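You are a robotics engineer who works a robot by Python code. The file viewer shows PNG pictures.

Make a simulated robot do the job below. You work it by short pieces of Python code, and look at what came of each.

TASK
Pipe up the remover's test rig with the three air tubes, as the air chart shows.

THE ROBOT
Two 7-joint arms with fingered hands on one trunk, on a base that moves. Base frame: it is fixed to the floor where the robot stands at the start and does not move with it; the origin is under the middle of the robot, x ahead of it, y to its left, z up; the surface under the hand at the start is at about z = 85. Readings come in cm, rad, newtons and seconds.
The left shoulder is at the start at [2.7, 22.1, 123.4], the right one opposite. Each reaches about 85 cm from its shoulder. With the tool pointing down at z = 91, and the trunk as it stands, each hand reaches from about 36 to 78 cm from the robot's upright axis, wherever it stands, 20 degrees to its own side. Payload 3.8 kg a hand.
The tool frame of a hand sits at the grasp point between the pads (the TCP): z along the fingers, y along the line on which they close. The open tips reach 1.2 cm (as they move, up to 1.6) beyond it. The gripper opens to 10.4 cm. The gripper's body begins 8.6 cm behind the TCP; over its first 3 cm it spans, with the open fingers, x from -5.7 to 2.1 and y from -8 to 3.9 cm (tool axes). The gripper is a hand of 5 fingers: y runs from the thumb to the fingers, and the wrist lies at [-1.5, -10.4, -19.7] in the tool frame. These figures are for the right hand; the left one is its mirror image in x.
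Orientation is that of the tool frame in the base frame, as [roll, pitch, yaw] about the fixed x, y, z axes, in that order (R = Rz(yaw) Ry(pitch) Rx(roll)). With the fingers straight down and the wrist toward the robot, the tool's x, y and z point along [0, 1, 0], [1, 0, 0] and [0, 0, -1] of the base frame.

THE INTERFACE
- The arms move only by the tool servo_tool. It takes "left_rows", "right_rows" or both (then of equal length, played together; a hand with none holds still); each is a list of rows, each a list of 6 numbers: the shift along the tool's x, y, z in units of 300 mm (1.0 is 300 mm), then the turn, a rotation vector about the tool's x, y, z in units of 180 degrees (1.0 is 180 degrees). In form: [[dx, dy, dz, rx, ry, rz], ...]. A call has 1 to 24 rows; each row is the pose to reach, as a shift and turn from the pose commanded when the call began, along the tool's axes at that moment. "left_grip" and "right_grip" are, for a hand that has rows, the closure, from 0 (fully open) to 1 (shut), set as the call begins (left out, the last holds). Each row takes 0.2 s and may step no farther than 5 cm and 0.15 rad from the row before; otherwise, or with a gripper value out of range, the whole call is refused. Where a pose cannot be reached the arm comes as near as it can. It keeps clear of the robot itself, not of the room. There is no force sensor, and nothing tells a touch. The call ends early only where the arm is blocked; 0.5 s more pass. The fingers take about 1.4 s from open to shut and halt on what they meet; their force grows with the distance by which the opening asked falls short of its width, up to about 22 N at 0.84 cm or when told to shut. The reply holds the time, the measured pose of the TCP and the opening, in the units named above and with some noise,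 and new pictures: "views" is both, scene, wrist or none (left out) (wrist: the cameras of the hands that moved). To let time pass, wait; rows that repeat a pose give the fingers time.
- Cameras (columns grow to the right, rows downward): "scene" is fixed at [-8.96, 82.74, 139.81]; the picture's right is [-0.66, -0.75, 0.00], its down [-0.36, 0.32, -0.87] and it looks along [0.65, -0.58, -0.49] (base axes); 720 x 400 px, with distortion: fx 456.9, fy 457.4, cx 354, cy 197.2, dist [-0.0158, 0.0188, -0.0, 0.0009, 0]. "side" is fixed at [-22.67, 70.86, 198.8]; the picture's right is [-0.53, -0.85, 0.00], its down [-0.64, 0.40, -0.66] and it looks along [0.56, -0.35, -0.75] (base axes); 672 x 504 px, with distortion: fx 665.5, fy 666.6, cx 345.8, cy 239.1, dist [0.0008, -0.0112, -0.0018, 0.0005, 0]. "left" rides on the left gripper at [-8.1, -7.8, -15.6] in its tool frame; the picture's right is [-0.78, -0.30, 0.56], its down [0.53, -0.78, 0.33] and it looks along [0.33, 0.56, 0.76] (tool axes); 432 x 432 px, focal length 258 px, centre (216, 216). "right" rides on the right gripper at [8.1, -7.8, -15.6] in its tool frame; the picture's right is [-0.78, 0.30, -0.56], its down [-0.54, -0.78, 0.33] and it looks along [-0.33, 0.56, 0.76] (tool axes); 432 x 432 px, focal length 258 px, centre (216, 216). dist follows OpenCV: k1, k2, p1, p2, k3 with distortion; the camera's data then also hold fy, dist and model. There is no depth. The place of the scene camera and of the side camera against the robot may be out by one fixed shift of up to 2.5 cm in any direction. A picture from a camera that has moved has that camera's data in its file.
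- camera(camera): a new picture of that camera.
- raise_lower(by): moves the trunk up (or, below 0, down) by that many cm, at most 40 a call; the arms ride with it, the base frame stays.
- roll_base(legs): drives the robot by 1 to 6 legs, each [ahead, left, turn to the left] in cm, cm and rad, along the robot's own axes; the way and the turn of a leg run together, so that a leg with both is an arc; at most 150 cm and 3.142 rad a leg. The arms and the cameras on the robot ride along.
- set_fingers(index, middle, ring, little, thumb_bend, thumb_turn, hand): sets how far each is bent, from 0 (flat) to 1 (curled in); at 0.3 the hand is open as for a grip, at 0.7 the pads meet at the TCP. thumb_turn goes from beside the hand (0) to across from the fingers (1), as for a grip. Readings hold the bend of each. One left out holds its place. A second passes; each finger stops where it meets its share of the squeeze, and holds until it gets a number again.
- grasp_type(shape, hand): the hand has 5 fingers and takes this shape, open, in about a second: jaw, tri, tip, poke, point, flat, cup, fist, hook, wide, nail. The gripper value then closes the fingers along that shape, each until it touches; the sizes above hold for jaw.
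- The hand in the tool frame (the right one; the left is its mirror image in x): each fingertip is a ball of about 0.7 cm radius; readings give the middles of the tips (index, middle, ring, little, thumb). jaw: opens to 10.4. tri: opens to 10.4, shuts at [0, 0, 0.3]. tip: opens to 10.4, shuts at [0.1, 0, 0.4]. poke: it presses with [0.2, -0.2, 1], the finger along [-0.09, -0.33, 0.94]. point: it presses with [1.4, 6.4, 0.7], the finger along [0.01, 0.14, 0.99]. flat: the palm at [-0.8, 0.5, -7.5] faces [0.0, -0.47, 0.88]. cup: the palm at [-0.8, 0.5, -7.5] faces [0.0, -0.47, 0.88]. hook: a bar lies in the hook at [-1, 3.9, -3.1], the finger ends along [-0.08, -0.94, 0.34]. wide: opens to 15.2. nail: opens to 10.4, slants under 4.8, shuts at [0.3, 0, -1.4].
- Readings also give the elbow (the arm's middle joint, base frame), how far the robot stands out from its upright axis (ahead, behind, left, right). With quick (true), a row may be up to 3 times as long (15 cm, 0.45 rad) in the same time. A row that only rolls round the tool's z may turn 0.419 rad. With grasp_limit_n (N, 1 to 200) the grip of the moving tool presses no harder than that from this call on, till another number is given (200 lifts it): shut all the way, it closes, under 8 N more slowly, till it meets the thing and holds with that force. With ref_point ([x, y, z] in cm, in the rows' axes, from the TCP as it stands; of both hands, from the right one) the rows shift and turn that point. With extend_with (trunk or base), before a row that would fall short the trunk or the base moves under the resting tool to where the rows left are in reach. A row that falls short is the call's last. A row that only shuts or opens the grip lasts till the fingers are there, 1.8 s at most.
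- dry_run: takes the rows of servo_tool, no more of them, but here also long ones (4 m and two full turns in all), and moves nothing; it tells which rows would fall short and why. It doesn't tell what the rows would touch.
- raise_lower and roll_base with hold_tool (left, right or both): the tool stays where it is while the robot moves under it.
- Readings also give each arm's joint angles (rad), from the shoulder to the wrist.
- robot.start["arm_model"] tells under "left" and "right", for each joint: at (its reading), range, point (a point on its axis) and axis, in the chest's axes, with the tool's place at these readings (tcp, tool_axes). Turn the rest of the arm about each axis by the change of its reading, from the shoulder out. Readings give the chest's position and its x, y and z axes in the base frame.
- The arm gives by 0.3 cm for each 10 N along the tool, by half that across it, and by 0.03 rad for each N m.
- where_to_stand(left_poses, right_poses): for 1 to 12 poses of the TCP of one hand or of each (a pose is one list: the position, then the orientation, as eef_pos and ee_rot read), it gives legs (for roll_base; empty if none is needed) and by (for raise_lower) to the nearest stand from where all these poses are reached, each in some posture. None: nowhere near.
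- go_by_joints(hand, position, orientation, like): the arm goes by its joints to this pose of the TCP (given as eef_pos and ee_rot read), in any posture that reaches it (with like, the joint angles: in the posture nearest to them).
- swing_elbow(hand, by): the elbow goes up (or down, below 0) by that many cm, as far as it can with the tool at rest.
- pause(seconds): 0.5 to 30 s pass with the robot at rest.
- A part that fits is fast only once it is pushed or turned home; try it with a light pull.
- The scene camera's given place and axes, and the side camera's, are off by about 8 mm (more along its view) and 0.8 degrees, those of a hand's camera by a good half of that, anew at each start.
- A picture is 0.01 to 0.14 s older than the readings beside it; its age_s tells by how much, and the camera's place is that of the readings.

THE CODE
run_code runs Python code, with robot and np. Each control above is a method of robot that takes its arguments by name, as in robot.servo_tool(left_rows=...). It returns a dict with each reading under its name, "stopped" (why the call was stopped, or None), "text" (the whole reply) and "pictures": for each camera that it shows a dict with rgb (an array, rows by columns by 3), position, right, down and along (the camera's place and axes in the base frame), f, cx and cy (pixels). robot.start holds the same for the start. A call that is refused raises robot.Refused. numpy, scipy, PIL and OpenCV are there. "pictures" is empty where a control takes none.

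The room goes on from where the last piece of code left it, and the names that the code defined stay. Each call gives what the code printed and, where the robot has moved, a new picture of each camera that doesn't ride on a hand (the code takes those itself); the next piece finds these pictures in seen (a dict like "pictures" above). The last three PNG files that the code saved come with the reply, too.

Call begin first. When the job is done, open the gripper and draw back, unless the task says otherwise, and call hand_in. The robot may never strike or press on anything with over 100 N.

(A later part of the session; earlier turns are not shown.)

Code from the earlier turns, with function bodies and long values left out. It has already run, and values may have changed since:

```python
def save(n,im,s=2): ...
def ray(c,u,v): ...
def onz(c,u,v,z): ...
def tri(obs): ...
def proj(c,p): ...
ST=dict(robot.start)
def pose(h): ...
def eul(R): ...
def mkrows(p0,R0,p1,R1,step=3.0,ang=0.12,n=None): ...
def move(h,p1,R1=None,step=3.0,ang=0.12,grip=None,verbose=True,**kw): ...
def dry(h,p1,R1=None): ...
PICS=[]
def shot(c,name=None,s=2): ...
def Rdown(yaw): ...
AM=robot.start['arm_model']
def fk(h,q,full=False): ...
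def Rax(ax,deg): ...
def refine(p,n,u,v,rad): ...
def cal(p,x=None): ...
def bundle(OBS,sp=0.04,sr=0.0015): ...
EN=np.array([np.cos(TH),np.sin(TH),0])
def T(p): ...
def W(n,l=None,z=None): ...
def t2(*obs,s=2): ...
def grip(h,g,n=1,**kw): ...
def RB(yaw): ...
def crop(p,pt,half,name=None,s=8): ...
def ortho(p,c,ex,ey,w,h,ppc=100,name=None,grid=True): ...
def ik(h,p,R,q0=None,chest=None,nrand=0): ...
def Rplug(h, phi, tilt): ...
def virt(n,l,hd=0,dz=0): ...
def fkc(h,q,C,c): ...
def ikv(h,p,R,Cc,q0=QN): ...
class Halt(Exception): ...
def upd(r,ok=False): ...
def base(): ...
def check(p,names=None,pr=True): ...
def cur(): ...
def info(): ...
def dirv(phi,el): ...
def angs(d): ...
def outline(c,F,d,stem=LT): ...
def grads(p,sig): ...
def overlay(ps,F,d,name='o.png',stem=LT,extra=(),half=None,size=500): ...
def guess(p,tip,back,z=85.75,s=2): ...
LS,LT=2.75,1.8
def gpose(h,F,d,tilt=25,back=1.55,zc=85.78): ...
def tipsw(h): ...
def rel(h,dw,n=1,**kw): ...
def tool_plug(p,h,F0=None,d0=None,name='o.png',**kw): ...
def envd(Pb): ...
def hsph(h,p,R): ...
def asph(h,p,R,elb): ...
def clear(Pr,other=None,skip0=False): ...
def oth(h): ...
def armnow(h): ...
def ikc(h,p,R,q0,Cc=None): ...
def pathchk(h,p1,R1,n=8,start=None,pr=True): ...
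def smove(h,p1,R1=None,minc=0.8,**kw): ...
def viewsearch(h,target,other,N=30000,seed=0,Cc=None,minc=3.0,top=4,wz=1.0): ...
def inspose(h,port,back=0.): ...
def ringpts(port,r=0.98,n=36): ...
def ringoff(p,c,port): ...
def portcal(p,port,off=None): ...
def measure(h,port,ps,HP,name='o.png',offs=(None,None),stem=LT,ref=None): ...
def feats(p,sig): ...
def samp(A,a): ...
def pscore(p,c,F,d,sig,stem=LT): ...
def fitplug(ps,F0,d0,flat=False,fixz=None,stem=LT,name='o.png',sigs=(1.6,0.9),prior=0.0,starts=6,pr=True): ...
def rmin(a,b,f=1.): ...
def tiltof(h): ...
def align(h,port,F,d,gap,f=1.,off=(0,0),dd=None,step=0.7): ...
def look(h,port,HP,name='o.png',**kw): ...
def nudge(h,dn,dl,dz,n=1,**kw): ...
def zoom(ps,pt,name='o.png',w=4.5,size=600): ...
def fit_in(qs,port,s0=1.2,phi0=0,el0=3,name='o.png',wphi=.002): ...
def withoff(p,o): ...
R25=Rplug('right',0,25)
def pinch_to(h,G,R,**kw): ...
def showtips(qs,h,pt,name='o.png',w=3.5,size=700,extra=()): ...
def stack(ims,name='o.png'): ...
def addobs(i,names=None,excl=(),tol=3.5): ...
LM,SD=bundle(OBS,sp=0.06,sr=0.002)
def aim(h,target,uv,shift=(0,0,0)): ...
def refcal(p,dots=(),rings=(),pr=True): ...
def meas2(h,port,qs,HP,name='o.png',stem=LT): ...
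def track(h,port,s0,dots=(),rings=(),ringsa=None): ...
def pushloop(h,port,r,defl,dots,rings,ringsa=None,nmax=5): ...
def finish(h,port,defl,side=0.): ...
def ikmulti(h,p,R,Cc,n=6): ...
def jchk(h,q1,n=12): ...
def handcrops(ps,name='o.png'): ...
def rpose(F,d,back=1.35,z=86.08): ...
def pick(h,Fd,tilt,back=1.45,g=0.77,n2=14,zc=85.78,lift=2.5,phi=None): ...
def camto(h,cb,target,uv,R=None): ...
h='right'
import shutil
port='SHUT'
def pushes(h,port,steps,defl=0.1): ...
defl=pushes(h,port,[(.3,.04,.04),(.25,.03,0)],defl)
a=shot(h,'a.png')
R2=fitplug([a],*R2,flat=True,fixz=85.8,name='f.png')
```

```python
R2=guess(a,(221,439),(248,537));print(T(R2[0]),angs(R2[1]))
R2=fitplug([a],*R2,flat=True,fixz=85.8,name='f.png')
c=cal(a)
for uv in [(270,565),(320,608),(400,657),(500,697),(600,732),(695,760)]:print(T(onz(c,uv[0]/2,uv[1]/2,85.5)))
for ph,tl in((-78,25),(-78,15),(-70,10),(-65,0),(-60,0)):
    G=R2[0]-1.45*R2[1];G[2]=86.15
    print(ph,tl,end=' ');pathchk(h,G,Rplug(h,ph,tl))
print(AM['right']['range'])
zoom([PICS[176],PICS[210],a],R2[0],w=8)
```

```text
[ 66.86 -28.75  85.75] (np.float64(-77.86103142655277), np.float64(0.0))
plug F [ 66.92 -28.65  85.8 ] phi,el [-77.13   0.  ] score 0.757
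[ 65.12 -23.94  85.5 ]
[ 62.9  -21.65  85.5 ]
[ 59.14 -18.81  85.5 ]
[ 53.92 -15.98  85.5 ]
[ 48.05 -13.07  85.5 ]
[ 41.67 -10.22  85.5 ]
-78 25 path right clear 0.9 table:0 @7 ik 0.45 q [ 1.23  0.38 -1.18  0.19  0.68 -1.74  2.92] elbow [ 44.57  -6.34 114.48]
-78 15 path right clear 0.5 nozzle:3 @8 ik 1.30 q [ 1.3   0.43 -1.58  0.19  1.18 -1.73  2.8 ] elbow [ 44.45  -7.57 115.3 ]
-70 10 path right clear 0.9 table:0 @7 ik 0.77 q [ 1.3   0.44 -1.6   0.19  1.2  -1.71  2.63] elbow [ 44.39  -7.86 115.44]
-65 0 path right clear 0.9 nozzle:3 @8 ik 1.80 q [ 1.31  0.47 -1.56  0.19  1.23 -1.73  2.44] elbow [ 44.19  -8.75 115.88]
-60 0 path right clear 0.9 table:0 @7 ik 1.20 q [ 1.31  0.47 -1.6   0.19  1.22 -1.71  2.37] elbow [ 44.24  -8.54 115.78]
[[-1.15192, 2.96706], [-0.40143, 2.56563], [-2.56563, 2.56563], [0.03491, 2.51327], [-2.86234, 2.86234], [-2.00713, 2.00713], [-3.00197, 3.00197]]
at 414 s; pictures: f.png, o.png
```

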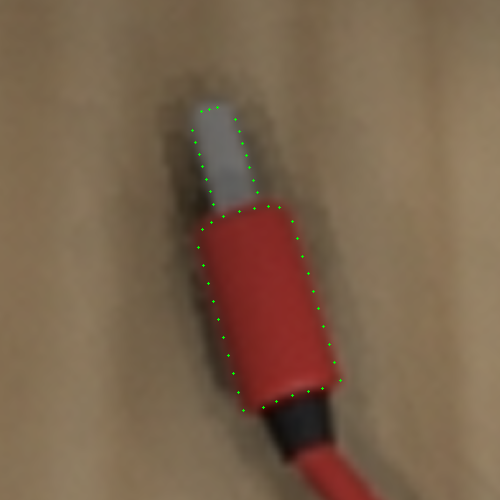

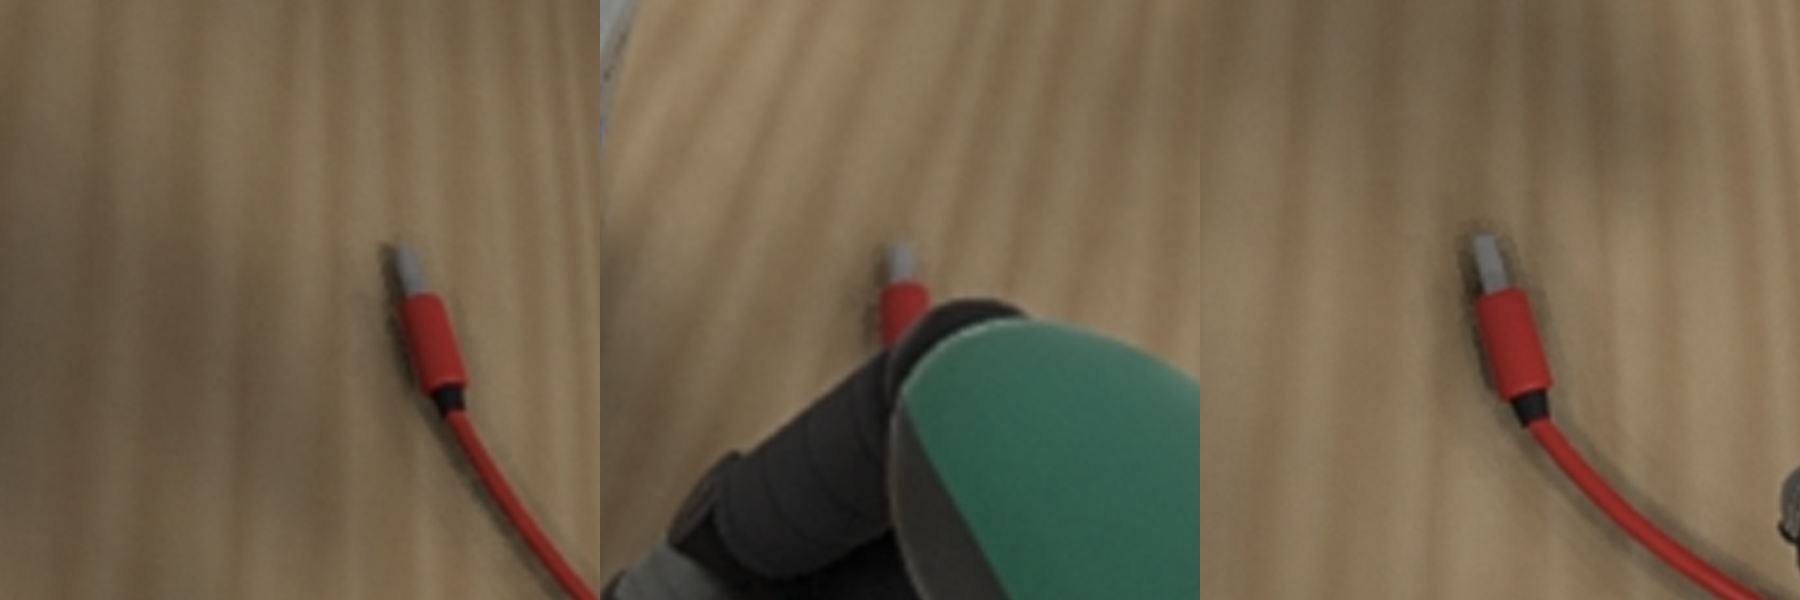

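```python
upd(robot.grasp_type(shape='tri',hand=h));grip(h,0.66,grasp_limit_n=200)
G=R2[0]-1.45*R2[1];G[2]=86.2
Rs=Rplug(h,-48,0)
pathchk(h,G,Rs)
smove(h,G+[0,0,2.2],Rs,step=2,ang=.1,minc=.5)
a=shot(h);R2=fitplug([a],*R2,flat=True,fixz=85.8,name='f.png',starts=3)
G=R2[0]-1.45*R2[1];G[2]=86.2
move(h,G+[0,0,.5],Rs,step=1.0);move(h,G,Rs,step=.3)
a0=shot(h)
grip(h,1.0,grasp_limit_n=4);grip(h,1.0,n=2)
a1=shot(h);print(ST[h+'_fingertips'])
grip(h,0.77,grasp_limit_n=200)
a2=shot(h);handcrops([a0,a1,a2])
```

```text
right w 3.58 bend [0.56, 0.57, 0.95, 0.96, 0.55, 1.0]
path right clear 1.0 table:0 @7 ik 0.00 q [ 1.32  0.57 -1.63  0.42  1.19 -1.67  2.31] elbow [ 43.05 -11.33 116.18]
path right clear 2.9 table:0 @7 ik 0.00 q [ 1.36  0.65 -1.63  0.55  1.18 -1.73  2.35] elbow [ 42.33 -13.25 117.48]
right at [71.54 -7.32 88.36] err [-0.05 -0.07 -0.04] rot err 0.009 w 3.63 q [ 1.35  0.64 -1.62  0.54  1.17 -1.73  2.33]
   tcp [ 66.53 -27.29  88.36] elbow [ 42.41 -13.12 117.4 ]
pic 213 right
plug F [ 66.87 -28.78  85.8 ] phi,el [-77.28   0.  ] score 0.725
right at [71.63 -7.33 86.63] err [ 0.06  0.06 -0.07] rot err 0.010 w 3.63 q [ 1.32  0.6  -1.61  0.47  1.16 -1.69  2.33]
right at [71.46 -7.5  86.27] err [-0.11 -0.11  0.07] rot err 0.005 w 3.63 q [ 1.31  0.61 -1.61  0.48  1.16 -1.68  2.33]
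pic 214 right
right w 1.37 bend [0.65, 0.69, 0.95, 0.96, 0.62, 1.0]
right w 1.01 bend [0.66, 0.7, 0.99, 0.99, 0.64, 1.0]
pic 215 right
[[0.93, 1.21, 0.47], [-0.92, 0.66, 0.38], [-2.52, -0.62, -6.08], [-3.6, -0.7, -6.56], [0.08, -1.59, 0.29]]
right w 2.39 bend [0.61, 0.61, 0.96, 0.97, 0.61, 1.0]
pic 216 right
at 423 s; pictures: scene, side, f.png, o.png
```

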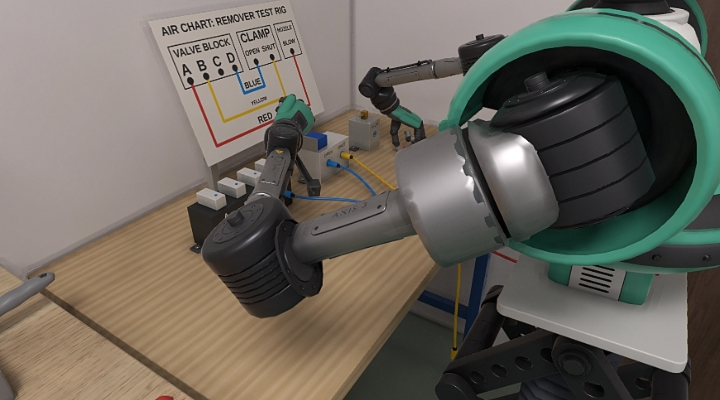

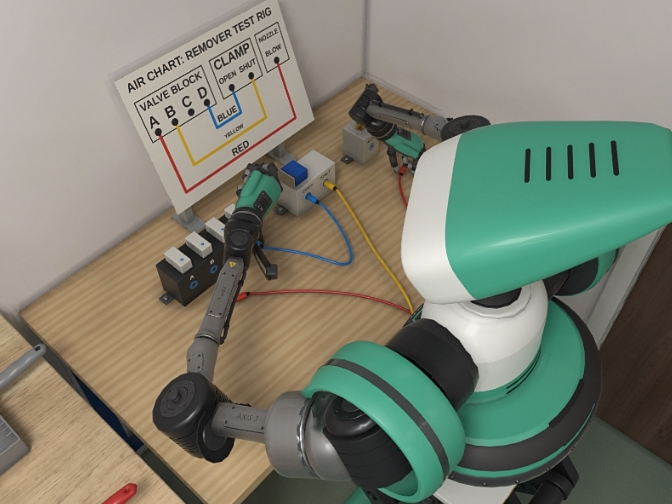

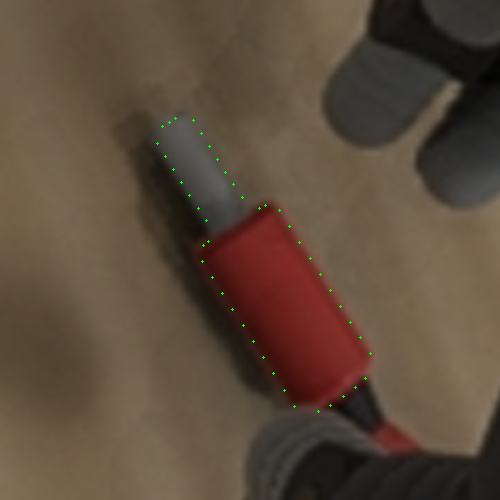

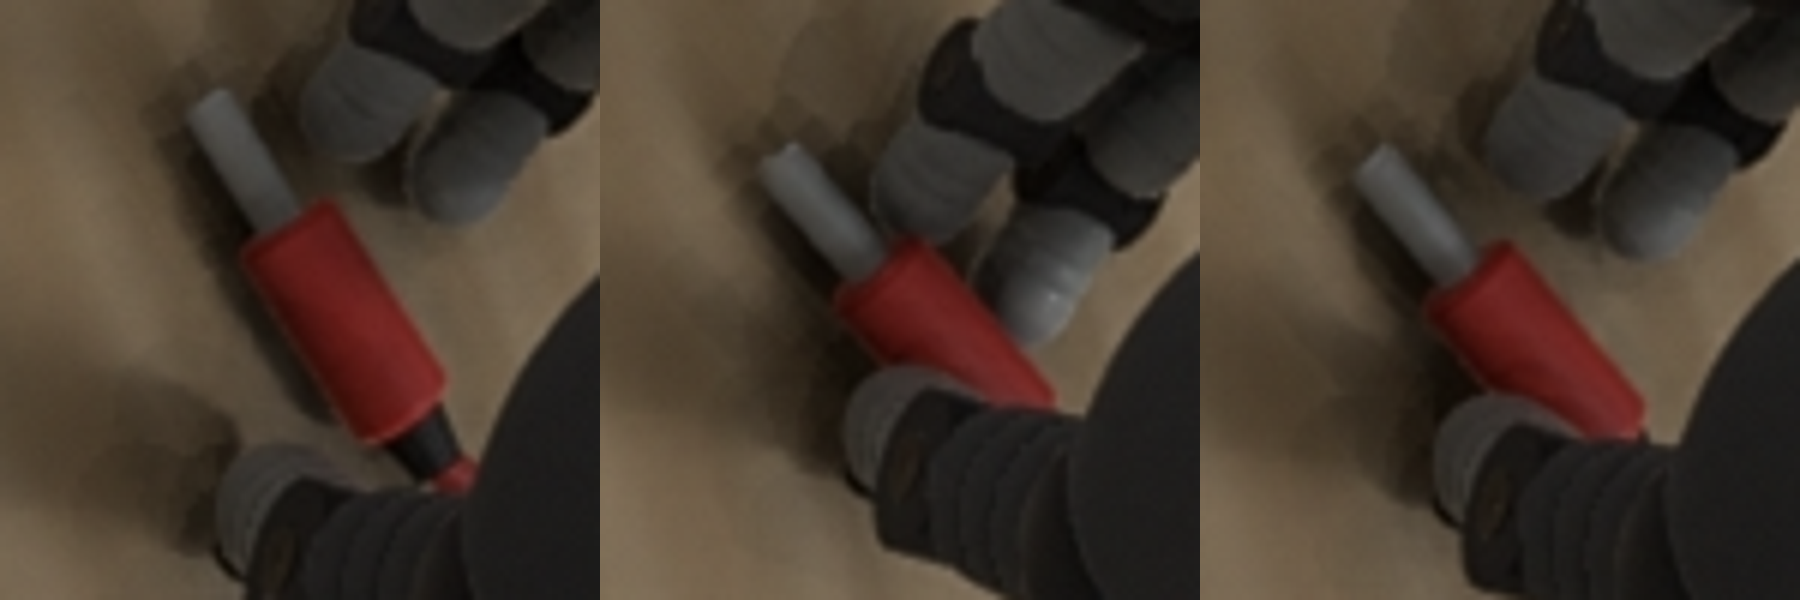

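```python
grip(h,1.0,grasp_limit_n=6);grip(h,1.0,n=2)
p,R=pose(h)
move(h,W(67,-26.2,86.45),Rplug(h,8,0),step=1,ang=.1)
a0=shot(h)
grip(h,0.72,grasp_limit_n=200)
nudge(h,0,0,2.2,n=2)
a=shot(h);handcrops([a0,a],'a.png')
d0=dirv(-12,0);R2=fitplug([a],W(67,-26.2,85.8)+1.3*d0,d0,flat=True,fixz=85.8,name='f.png')
```

```text
right w 1.12 bend [0.64, 0.69, 0.95, 0.96, 0.63, 1.0]
right w 1.25 bend [0.66, 0.7, 0.99, 1.0, 0.64, 1.0]
right at [71.45 -6.12 86.45] err [-0.23  0.02  0.  ] rot err 0.009 w 1.19 q [ 1.41  1.05 -1.8   1.34  0.91 -1.33  1.96]
pic 217 right
right w 2.83 bend [0.59, 0.59, 0.96, 0.97, 0.59, 1.0]
moved [0.07 0.07 2.14] tcp [ 66.87 -26.06  88.59] w 2.86
pic 218 right
plug F [ 67.83 -26.14  85.8 ] phi,el [-17.8   0. ] score 0.394
at 430 s; pictures: scene, side, a.png, f.png
```

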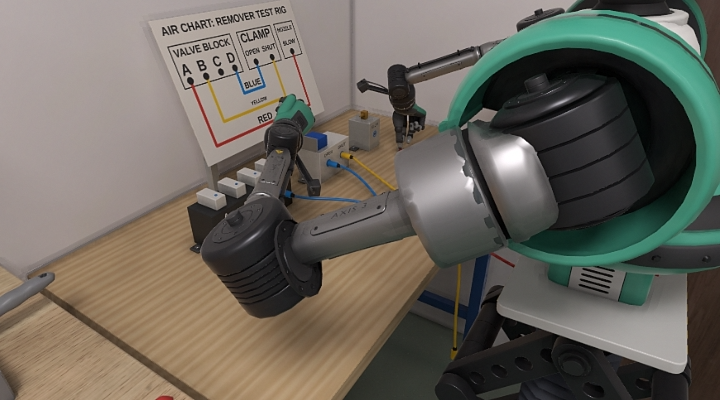

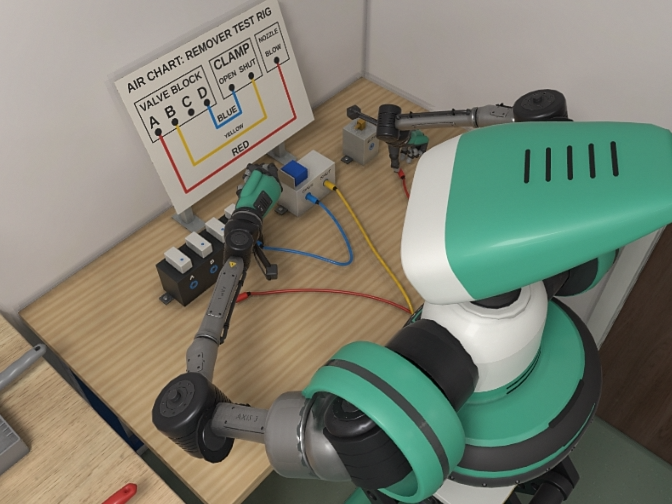

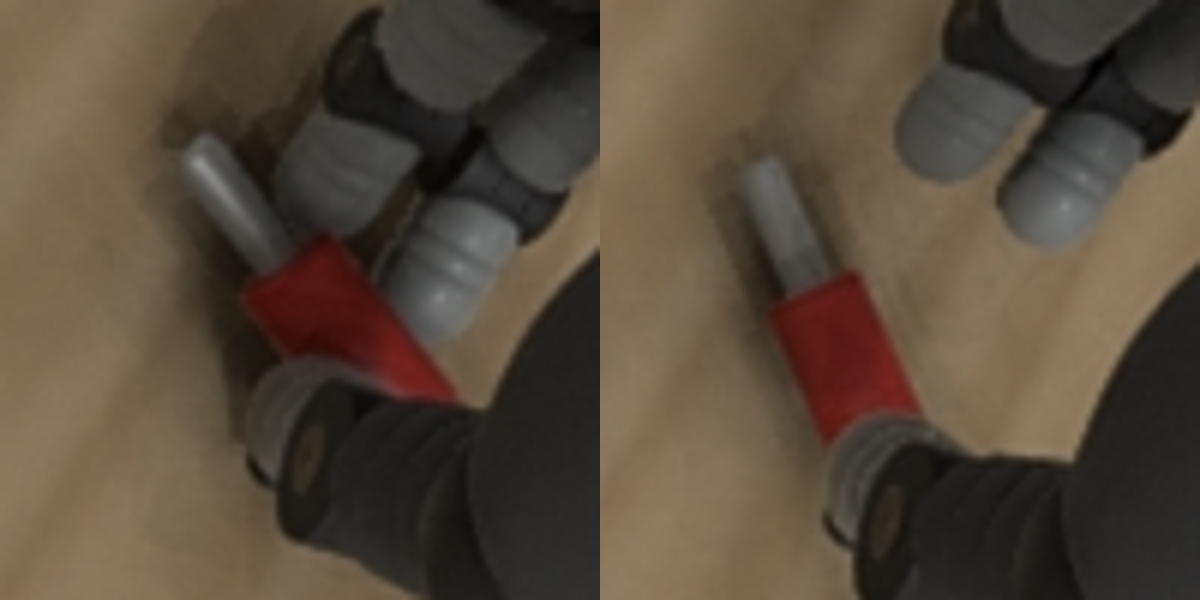

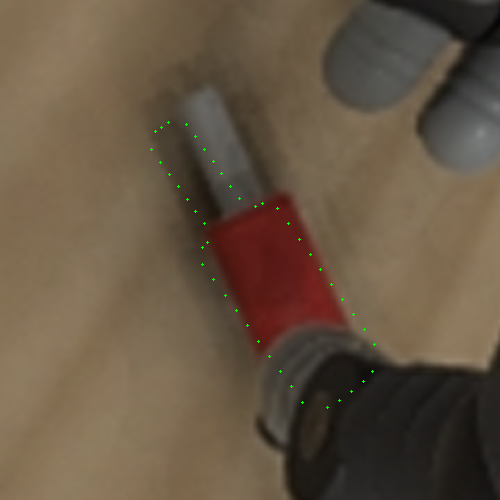

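```python
pl,Rl=pose('left')
p1=pl+W(0,-14.5,0)
R0=Rplug(h,0,0)
for nm,(p,R) in dict(a=(LM['BLOW']+W(-2.4,0,.45),R0),b=(LM['BLOW']+W(-1.5,0,0),R25),c=(LM['BLOW']+W(-4.3,0,3.2),R25)).items():
    q,e,el=ikc(h,p,R,np.array(ST[h+'_joint angles']))
    ql,e2,ell=ikc('left',p1,Rl,np.array(ST['left_joint angles']))
    A_=asph(h,p,R,el);B_=asph('left',p1,Rl,ell)
    D_=np.linalg.norm(A_[0][:,None]-B_[0][None],axis=2)-A_[1][:,None]-B_[1][None]
    print(nm,e,e2,D_.min(),ql,ell)
pathchk('left',p1,Rl)
```

```text
a 0.0006045555465350132 0.0005651630318843264 5.217404544472117 [ 1.12 -0.06 -1.33  1.04 -0.72 -0.09  0.67] [ 43.67  41.51 110.61]
b 0.0003469351281076416 0.0005651630318843264 6.801630134908825 [ 1.12 -0.06 -1.33  1.04 -0.72 -0.09  0.67] [ 43.67  41.51 110.61]
c 0.00039799804602121987 0.0005651630318843264 8.404505063251706 [ 1.12 -0.06 -1.33  1.04 -0.72 -0.09  0.67] [ 43.67  41.51 110.61]
path left clear 4.8 clamp:0 @7 ik 0.00 q [ 1.12 -0.06 -1.33  1.04 -0.73 -0.09  0.68] elbow [ 43.68  41.51 110.62]
at 430 s; pictures: none, as the robot has not moved
```

```python
smove('left',p1,Rl,step=2.5)
smove(h,W(66.3,-25.9,89.2),Rplug(h,-22,0),step=2)
a=shot(h);b=shot('left','b.png')
F,d=fitplug([a,b],*R2,name='f.png')
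```

```text
path left clear 4.8 clamp:0 @7 ik 0.00 q [ 1.12 -0.06 -1.33  1.04 -0.73 -0.09  0.68] elbow [ 43.68  41.51 110.62]
left at [ 74.5   19.9  103.87] err [0.16 0.02 0.11] rot err 0.002 w 3.17 q [ 1.11 -0.07 -1.32  1.02 -0.7  -0.08  0.64]
   tcp [ 77.09  -2.02 103.87] elbow [ 43.47  41.36 110.4 ]
path right clear 2.4 table:0 @2 ik 0.00 q [ 1.42  0.92 -1.71  1.12  1.07 -1.63  2.24] elbow [ 37.86 -19.37 119.54]
right at [70.88 -6.12 89.08] err [-0.04 -0.07 -0.12] rot err 0.007 w 2.86 q [ 1.41  0.92 -1.72  1.13  1.07 -1.62  2.25]
   tcp [ 66.24 -25.95  89.08] elbow [ 37.33 -19.47 119.79]
pic 219 right
pic 220 left
plug F [ 67.55 -26.58  85.54] phi,el [-29.28   3.61] score 0.442
at 433 s; pictures: scene, side, b.png, f.png
```

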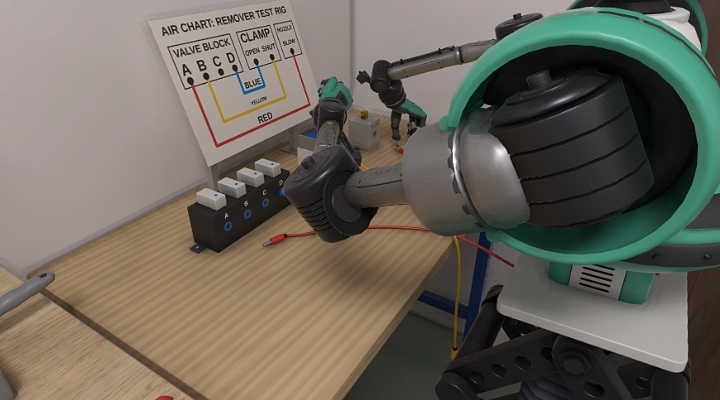

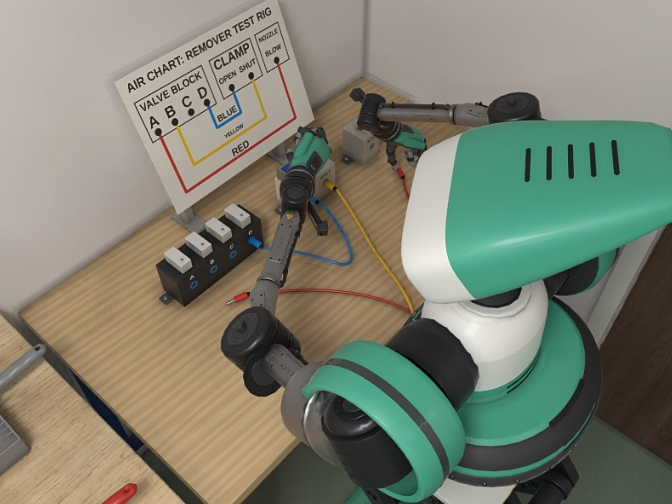

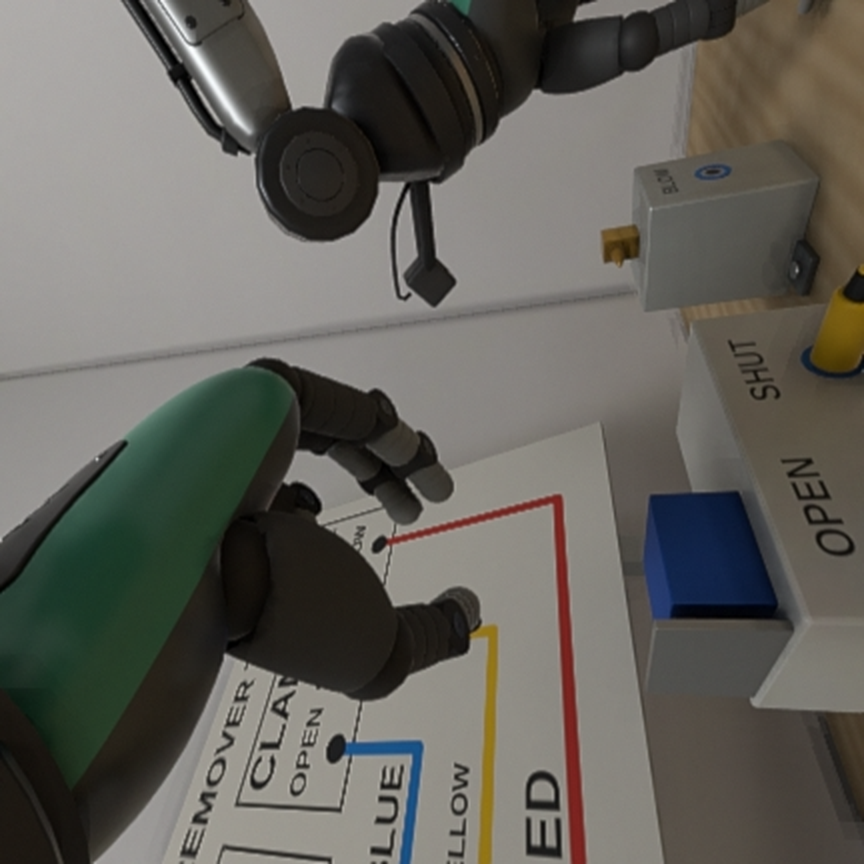

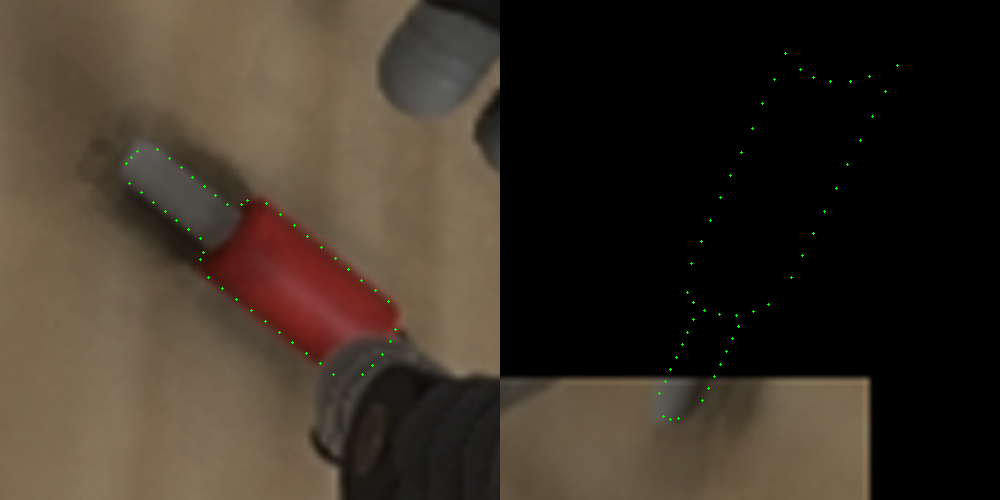

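```python
port='BLOW'
R2=fitplug([a],F,d,flat=True,fixz=85.8,name=None)
R2=pick(h,R2,0,back=1.55,g=0.77,n2=14,zc=85.85,lift=2.5)
shutil.copy('o.png','a.png')
move(h,LM[port]+W(-5.0,0,.4),Rplug(h,2,0),step=1.5,ang=.08)
a=shot(h);b=shot('left')
qb=refcal(b,[],[port])
def meas3(h,port,qs,HP,starts=3,name='o.png'):
    tp,tR=qs[0]['poses'][h]
    F,d=fitplug(qs,tp+tR@HP[0],tR@HP[1],name=None,prior=.02,starts=starts)
    overlay(qs,F,d,name,LT,extra=list(ringpts(port,n=16))+[LM[port]],size=700)
    print('tip-port',T(F+LT*d-LM[port]),'in tool',tR.T@(F-tp),tR.T@d)
    return F,d,(tR.T@(F-tp),tR.T@d)
F,d,HP=meas3(h,port,[a,qb],(np.array([1.5,0,.4]),np.array([1.,0.03,0.03])))
```

```text
plug F [ 67.68 -26.54  85.8 ] phi,el [-31.23   0.  ] score 0.711
right w 2.44 bend [0.62, 0.61, 0.95, 0.97, 0.6, 1.0]
path right clear 2.2 table:0 @7 ik 0.00 q [ 1.39  0.83 -1.7   0.98  1.12 -1.67  2.33] elbow [ 39.39 -17.81 118.81]
right at [70.95 -5.99 88.36] err [ 0.03 -0.11 -0.01] rot err 0.006 w 2.45 q [ 1.38  0.83 -1.69  0.98  1.11 -1.68  2.33]
   tcp [ 66.35 -25.85  88.36] elbow [ 39.29 -18.05 118.9 ]
pic 221 right
plug F [ 67.62 -26.48  85.8 ] phi,el [-31.02   0.  ] score 0.703
right at [70.75 -5.67 86.75] err [-0.1   0.17  0.08] rot err 0.005 w 2.45 q [ 1.35  0.82 -1.68  0.96  1.11 -1.65  2.34]
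right at [70.9  -5.9  86.32] err [ 0.05 -0.06  0.15] rot err 0.006 w 2.45 q [ 1.34  0.8  -1.68  0.91  1.11 -1.63  2.31]
pic 222 right
right w 1.06 bend [0.67, 0.67, 0.98, 0.99, 0.65, 1.0]
right w 1.06 bend [0.68, 0.68, 1.0, 1.0, 0.65, 1.0]
right w 0.89 bend [0.67, 0.68, 1.0, 1.0, 0.65, 1.0]
pic 223 right
[[0.92, 1.04, 0.45], [-0.76, 1.0, 0.36], [-2.54, -0.54, -6.56], [-3.7, -0.51, -7.02], [-0.04, -1.3, 0.26]] [ 66.32 -25.76  86.35]
moved [-0.05  0.    2.44] tcp [ 66.27 -25.75  88.79] w 0.89
pic 224 right
right at [74.62 -4.09 89.82] err [-0.08  0.08 -0.22] rot err 0.004 w 0.89 q [ 1.45  0.92 -1.74  1.16  0.96 -1.44  1.94]
pic 225 right
pic 226 left
  refcal left ['BLOW'] shift [0.06 0.01 0.05] rot [-0.08 -0.07  0.01] res [-0.03  0.03]
plug F [ 71.98 -24.91  89.44] phi,el [1.77 1.82] score 0.483
tip-port [-1.68  0.32 -0.14] in tool [ 1.58 -0.1   0.37] [ 1.    0.   -0.04]
at 443 s; pictures: scene, side, f.png, a.png, o.png
```

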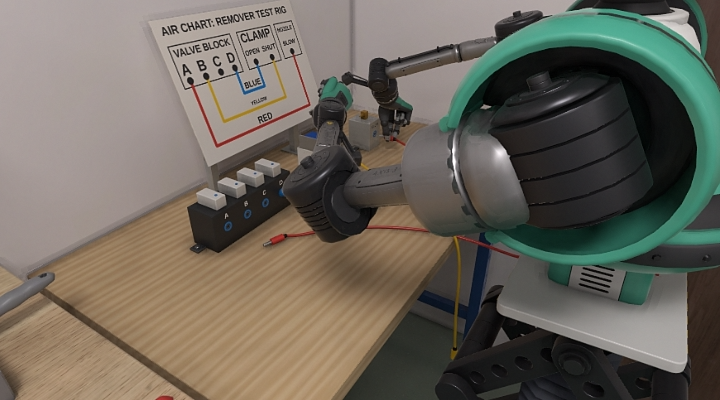

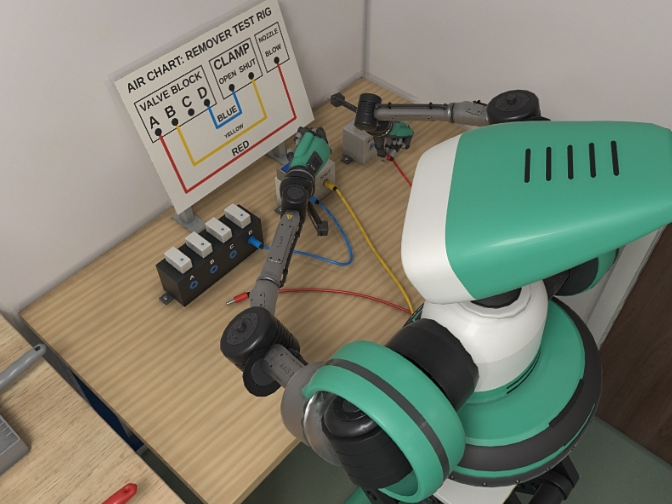

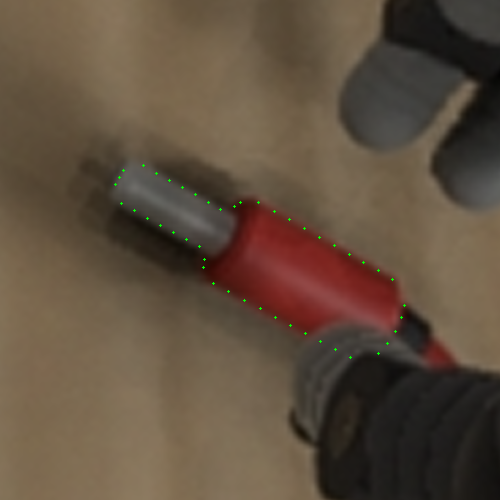

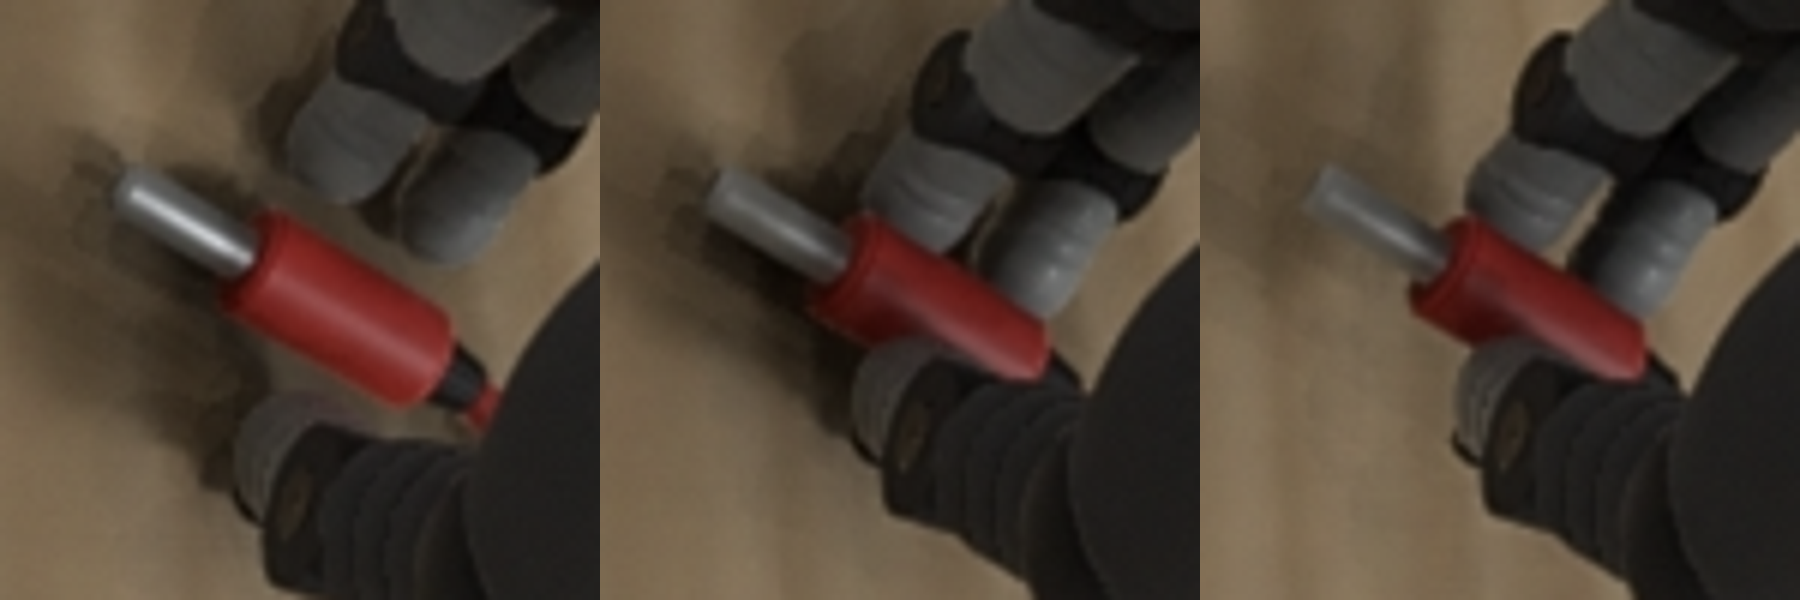

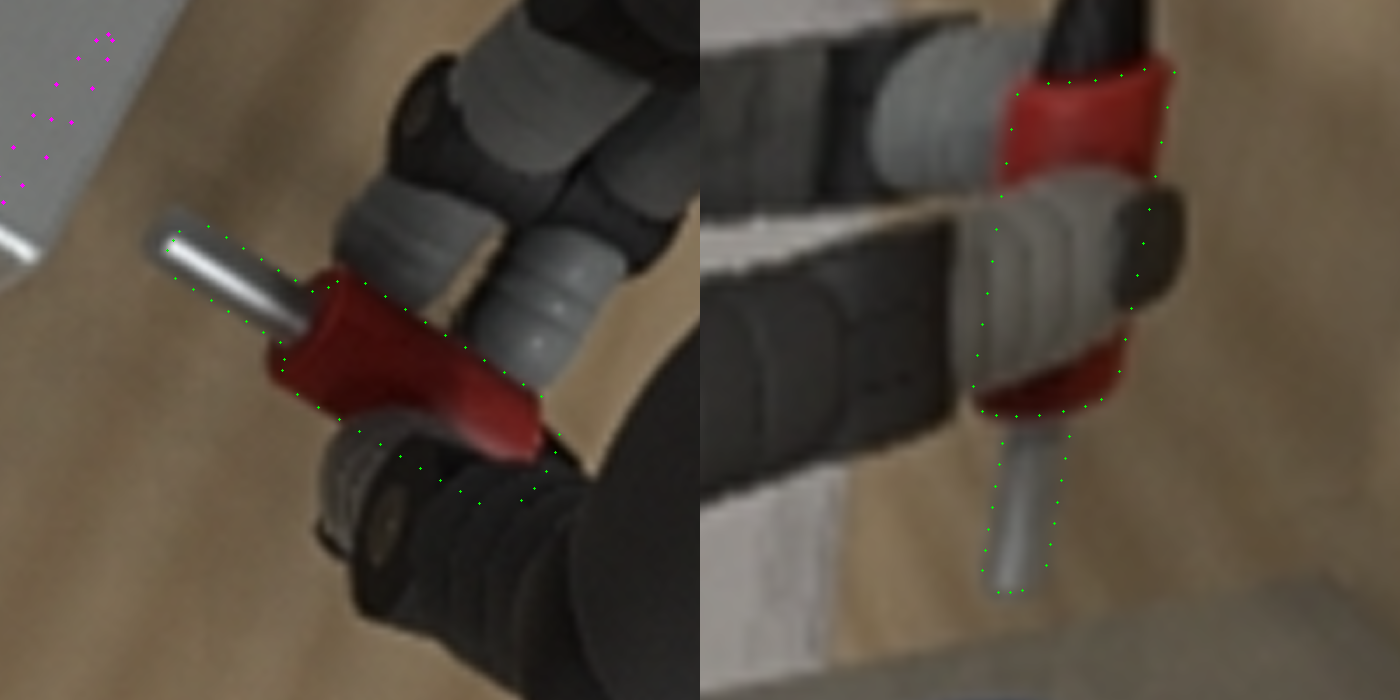

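```python
align(h,port,F,d,gap=.55,f=.5,off=(0.05,0.03))
a=shot(h);b=shot('left')
qb=refcal(b,[],[port])
F,d,HP=meas3(h,port,[a,qb],HP,starts=2)
```

```text
right at [75.83 -3.95 90.29] err [0.06 0.02 0.24] rot err 0.005 w 0.9 q [ 1.45  0.87 -1.73  1.06  0.98 -1.44  1.89]
tilt -1.0 elbow [ 39.03 -18.41 120.13]
pic 227 right
pic 228 left
  refcal left ['BLOW'] shift [0.06 0.01 0.05] rot [-0.08 -0.07  0.01] res [-0.03  0.04]
plug F [ 73.04 -25.1   89.78] phi,el [0.93 3.39] score 0.479
tip-port [-0.62  0.1   0.25] in tool [ 1.45 -0.14  0.48] [ 1.    0.01 -0.08]
at 445 s; pictures: scene, side, o.png
```

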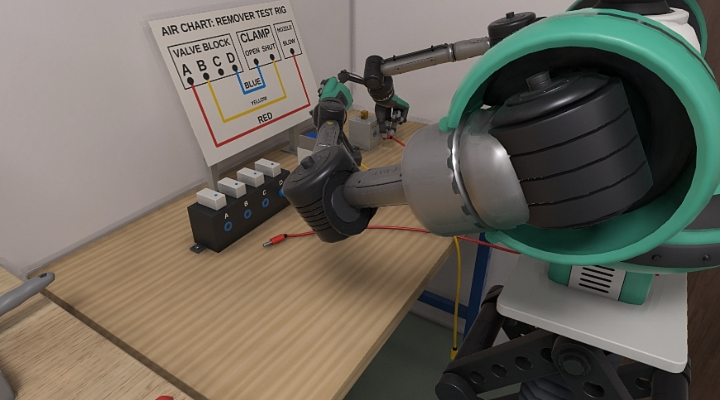

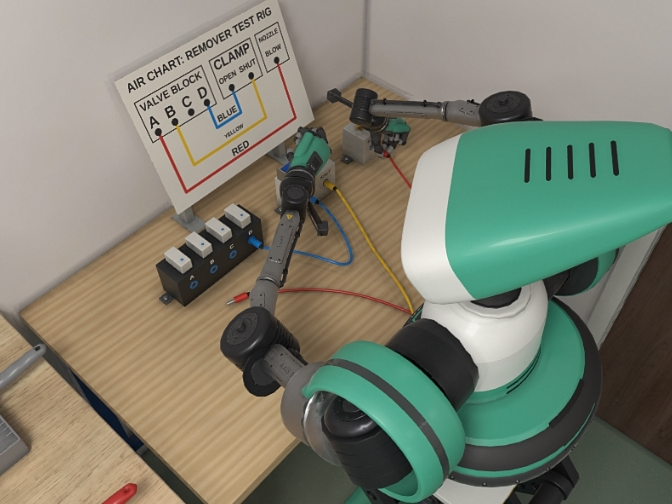

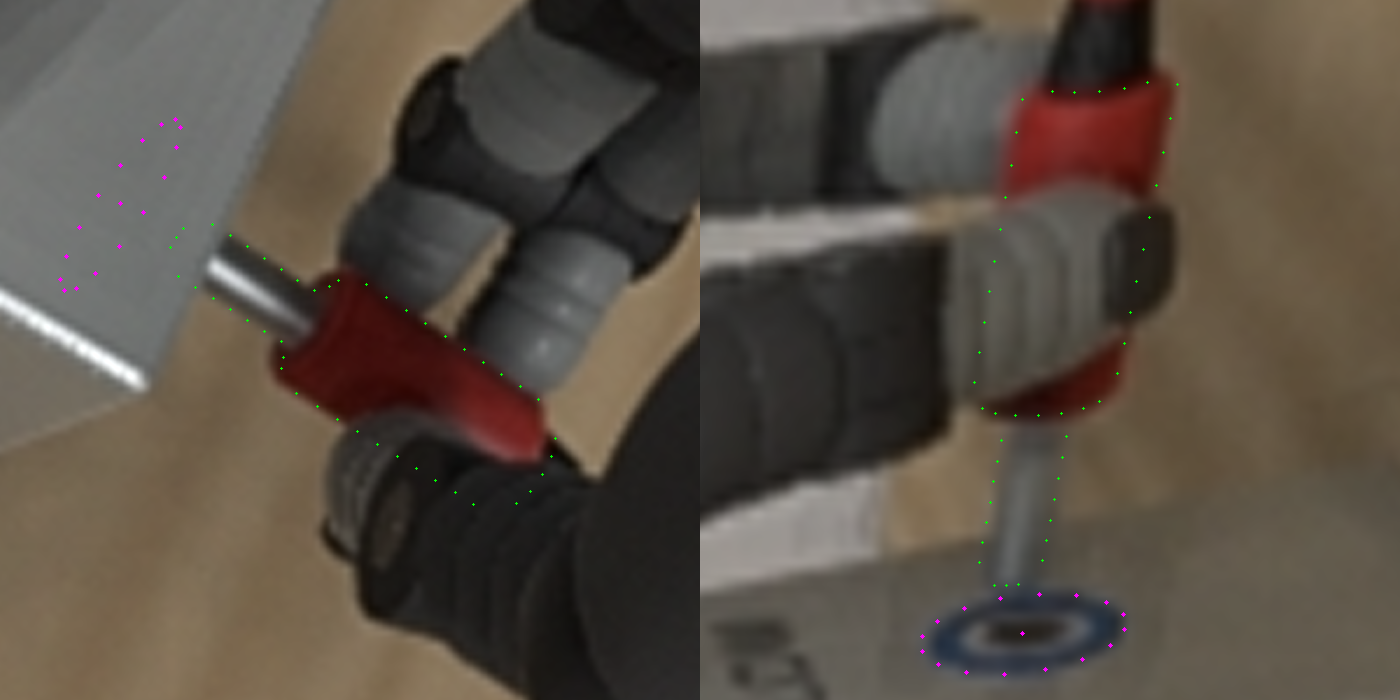

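```python
nudge(h,0.3,-0.05,-0.15,n=2)
a=shot(h);b=shot('left')
qb=refcal(b,[],[port],pr=False)
F,d,HP=meas3(h,port,[a,qb],HP,starts=1,name='a.png')
e=T(F+LT*d-LM[port]);e=np.clip(e,-.2,.2)
nudge(h,0.25,-e[1]*.7,-e[2]*.8,n=2)
nudge(h,0.75,0.06,0,n=3)
a=shot(h);b=shot('left')
zoom([a,b],LM[port]-1.5*EN,w=3.2,size=700)
```

```text
moved [ 0.32 -0.18 -0.13] tcp [ 71.93 -25.45  90.16] w 0.73
pic 229 right
pic 230 left
plug F [ 72.47 -24.88  89.67] phi,el [-0.38 16.12] score 0.152
tip-port [-1.26  0.27  0.53] in tool [ 0.57 -0.56  0.48] [ 0.96  0.03 -0.29]
moved [ 0.16 -0.13 -0.31] tcp [ 72.09 -25.58  89.85] w 0.0
moved [0.8  0.17 0.13] tcp [ 72.89 -25.41  89.98] w 0.0
pic 231 right
pic 232 left
at 451 s; pictures: scene, side, a.png, o.png
```

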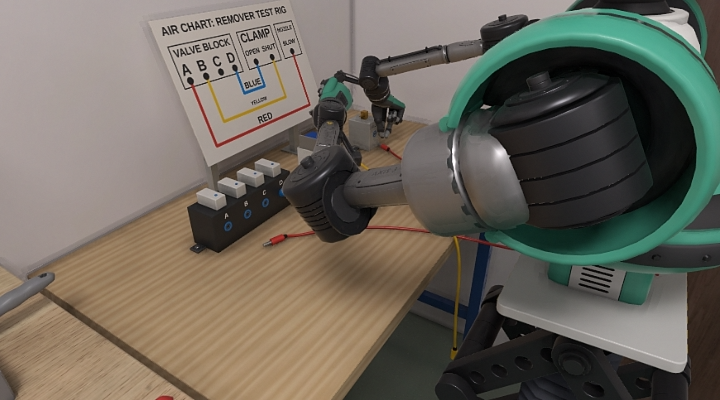

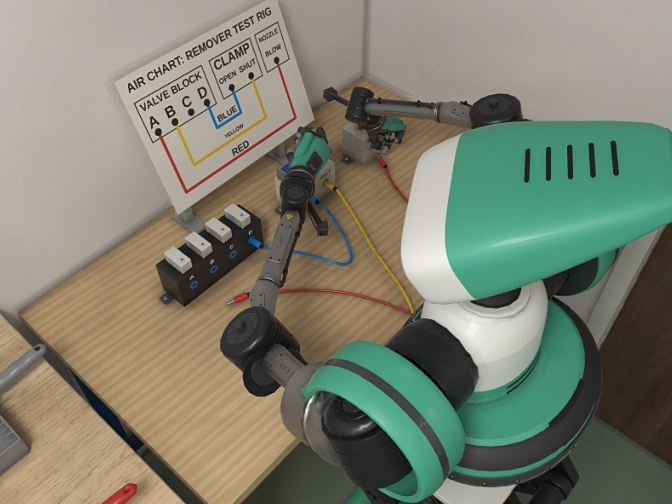

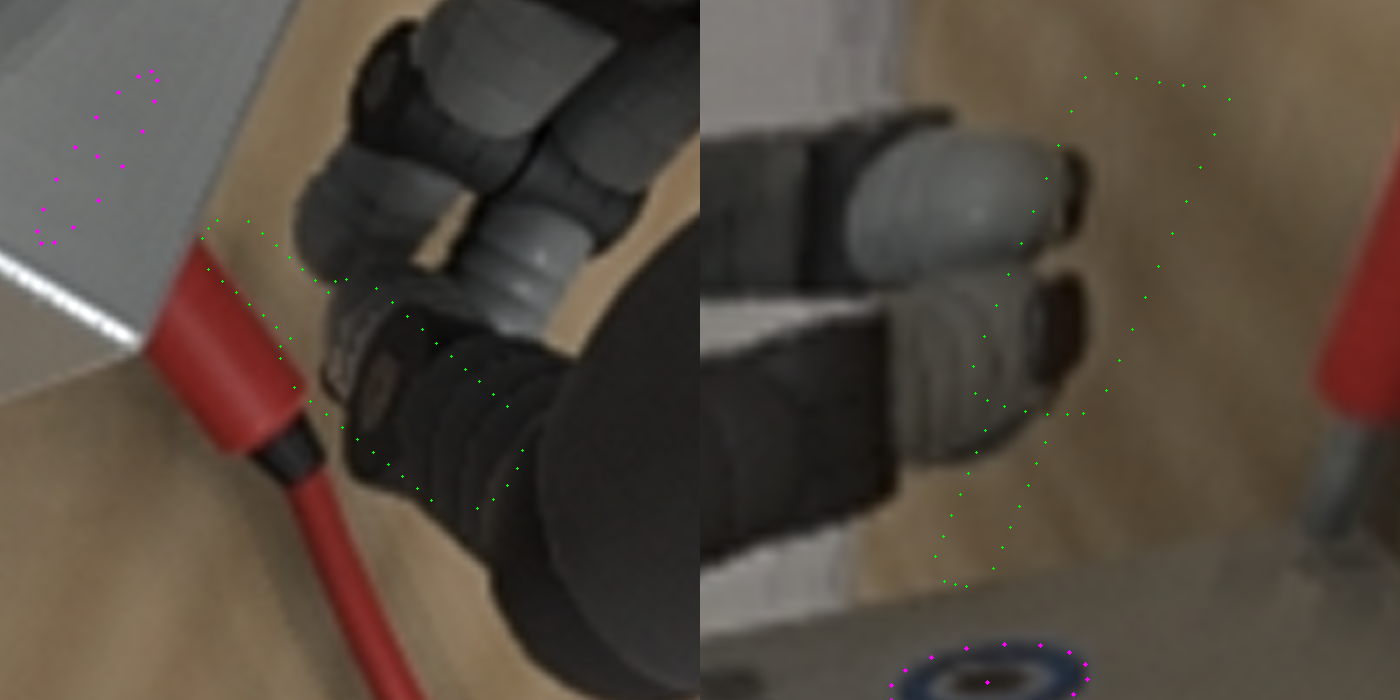

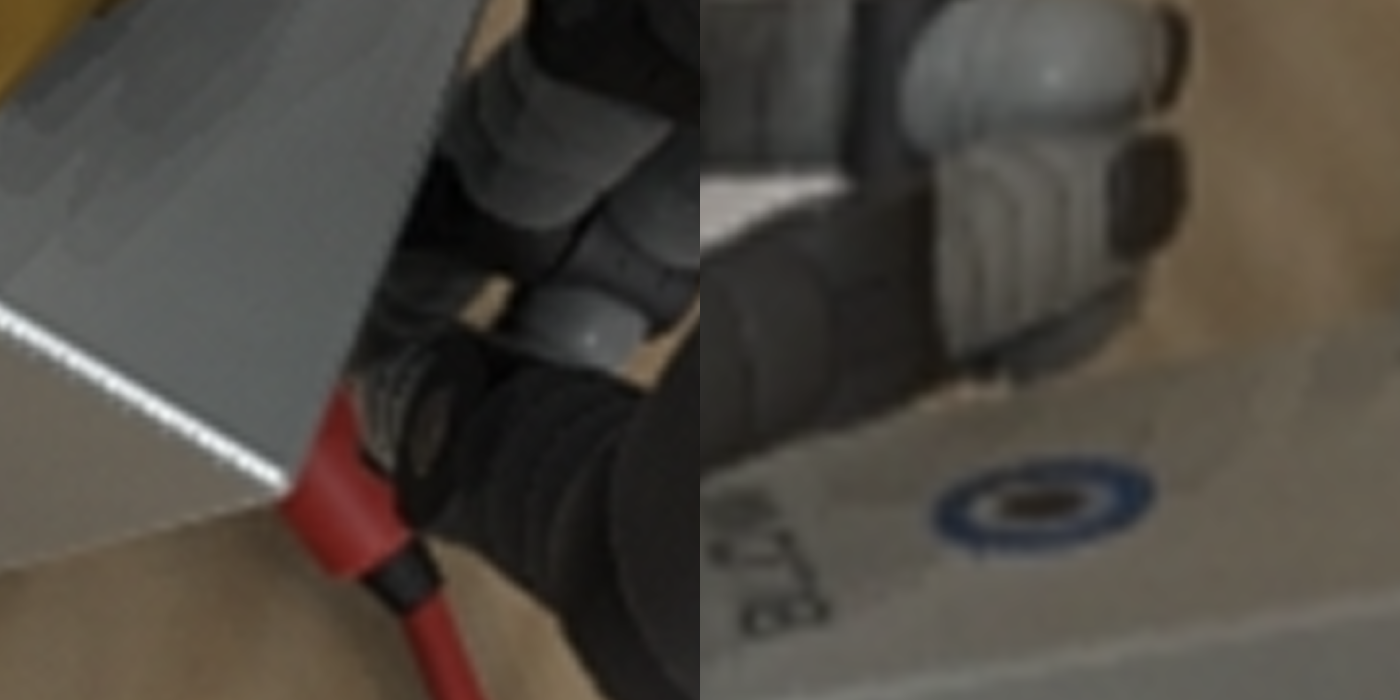

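```python
grip(h,0.78,grasp_limit_n=200)
nudge(h,-2.5,0,1,n=3)
upd(robot.grasp_type(shape='tip',hand=h));grip(h,0.78)
move(h,W(69.5,-24,90.5),Rplug(h,-20,25),step=2,ang=.1)
a=shot(h,'a.png');b=shot('left')
zoom([a,b],W(73,-25,85.8),w=4.5)
```

```text
right w 2.41 bend [0.61, 0.62, 0.96, 0.96, 0.6, 1.0]
moved [-2.39  0.05  0.89] tcp [ 70.53 -25.35  90.86] w 2.41
right w 2.24 bend [0.62, 0.93, 0.95, 0.96, 0.62, 1.0]
right at [73.46 -3.54 90.48] err [ 0.01 -0.22 -0.02] rot err 0.007 w 2.24 q [ 1.4   1.03 -1.73  1.46  0.76 -1.5   2.69]
pic 233 right
pic 234 left
at 458 s; pictures: scene, side, a.png, o.png
```

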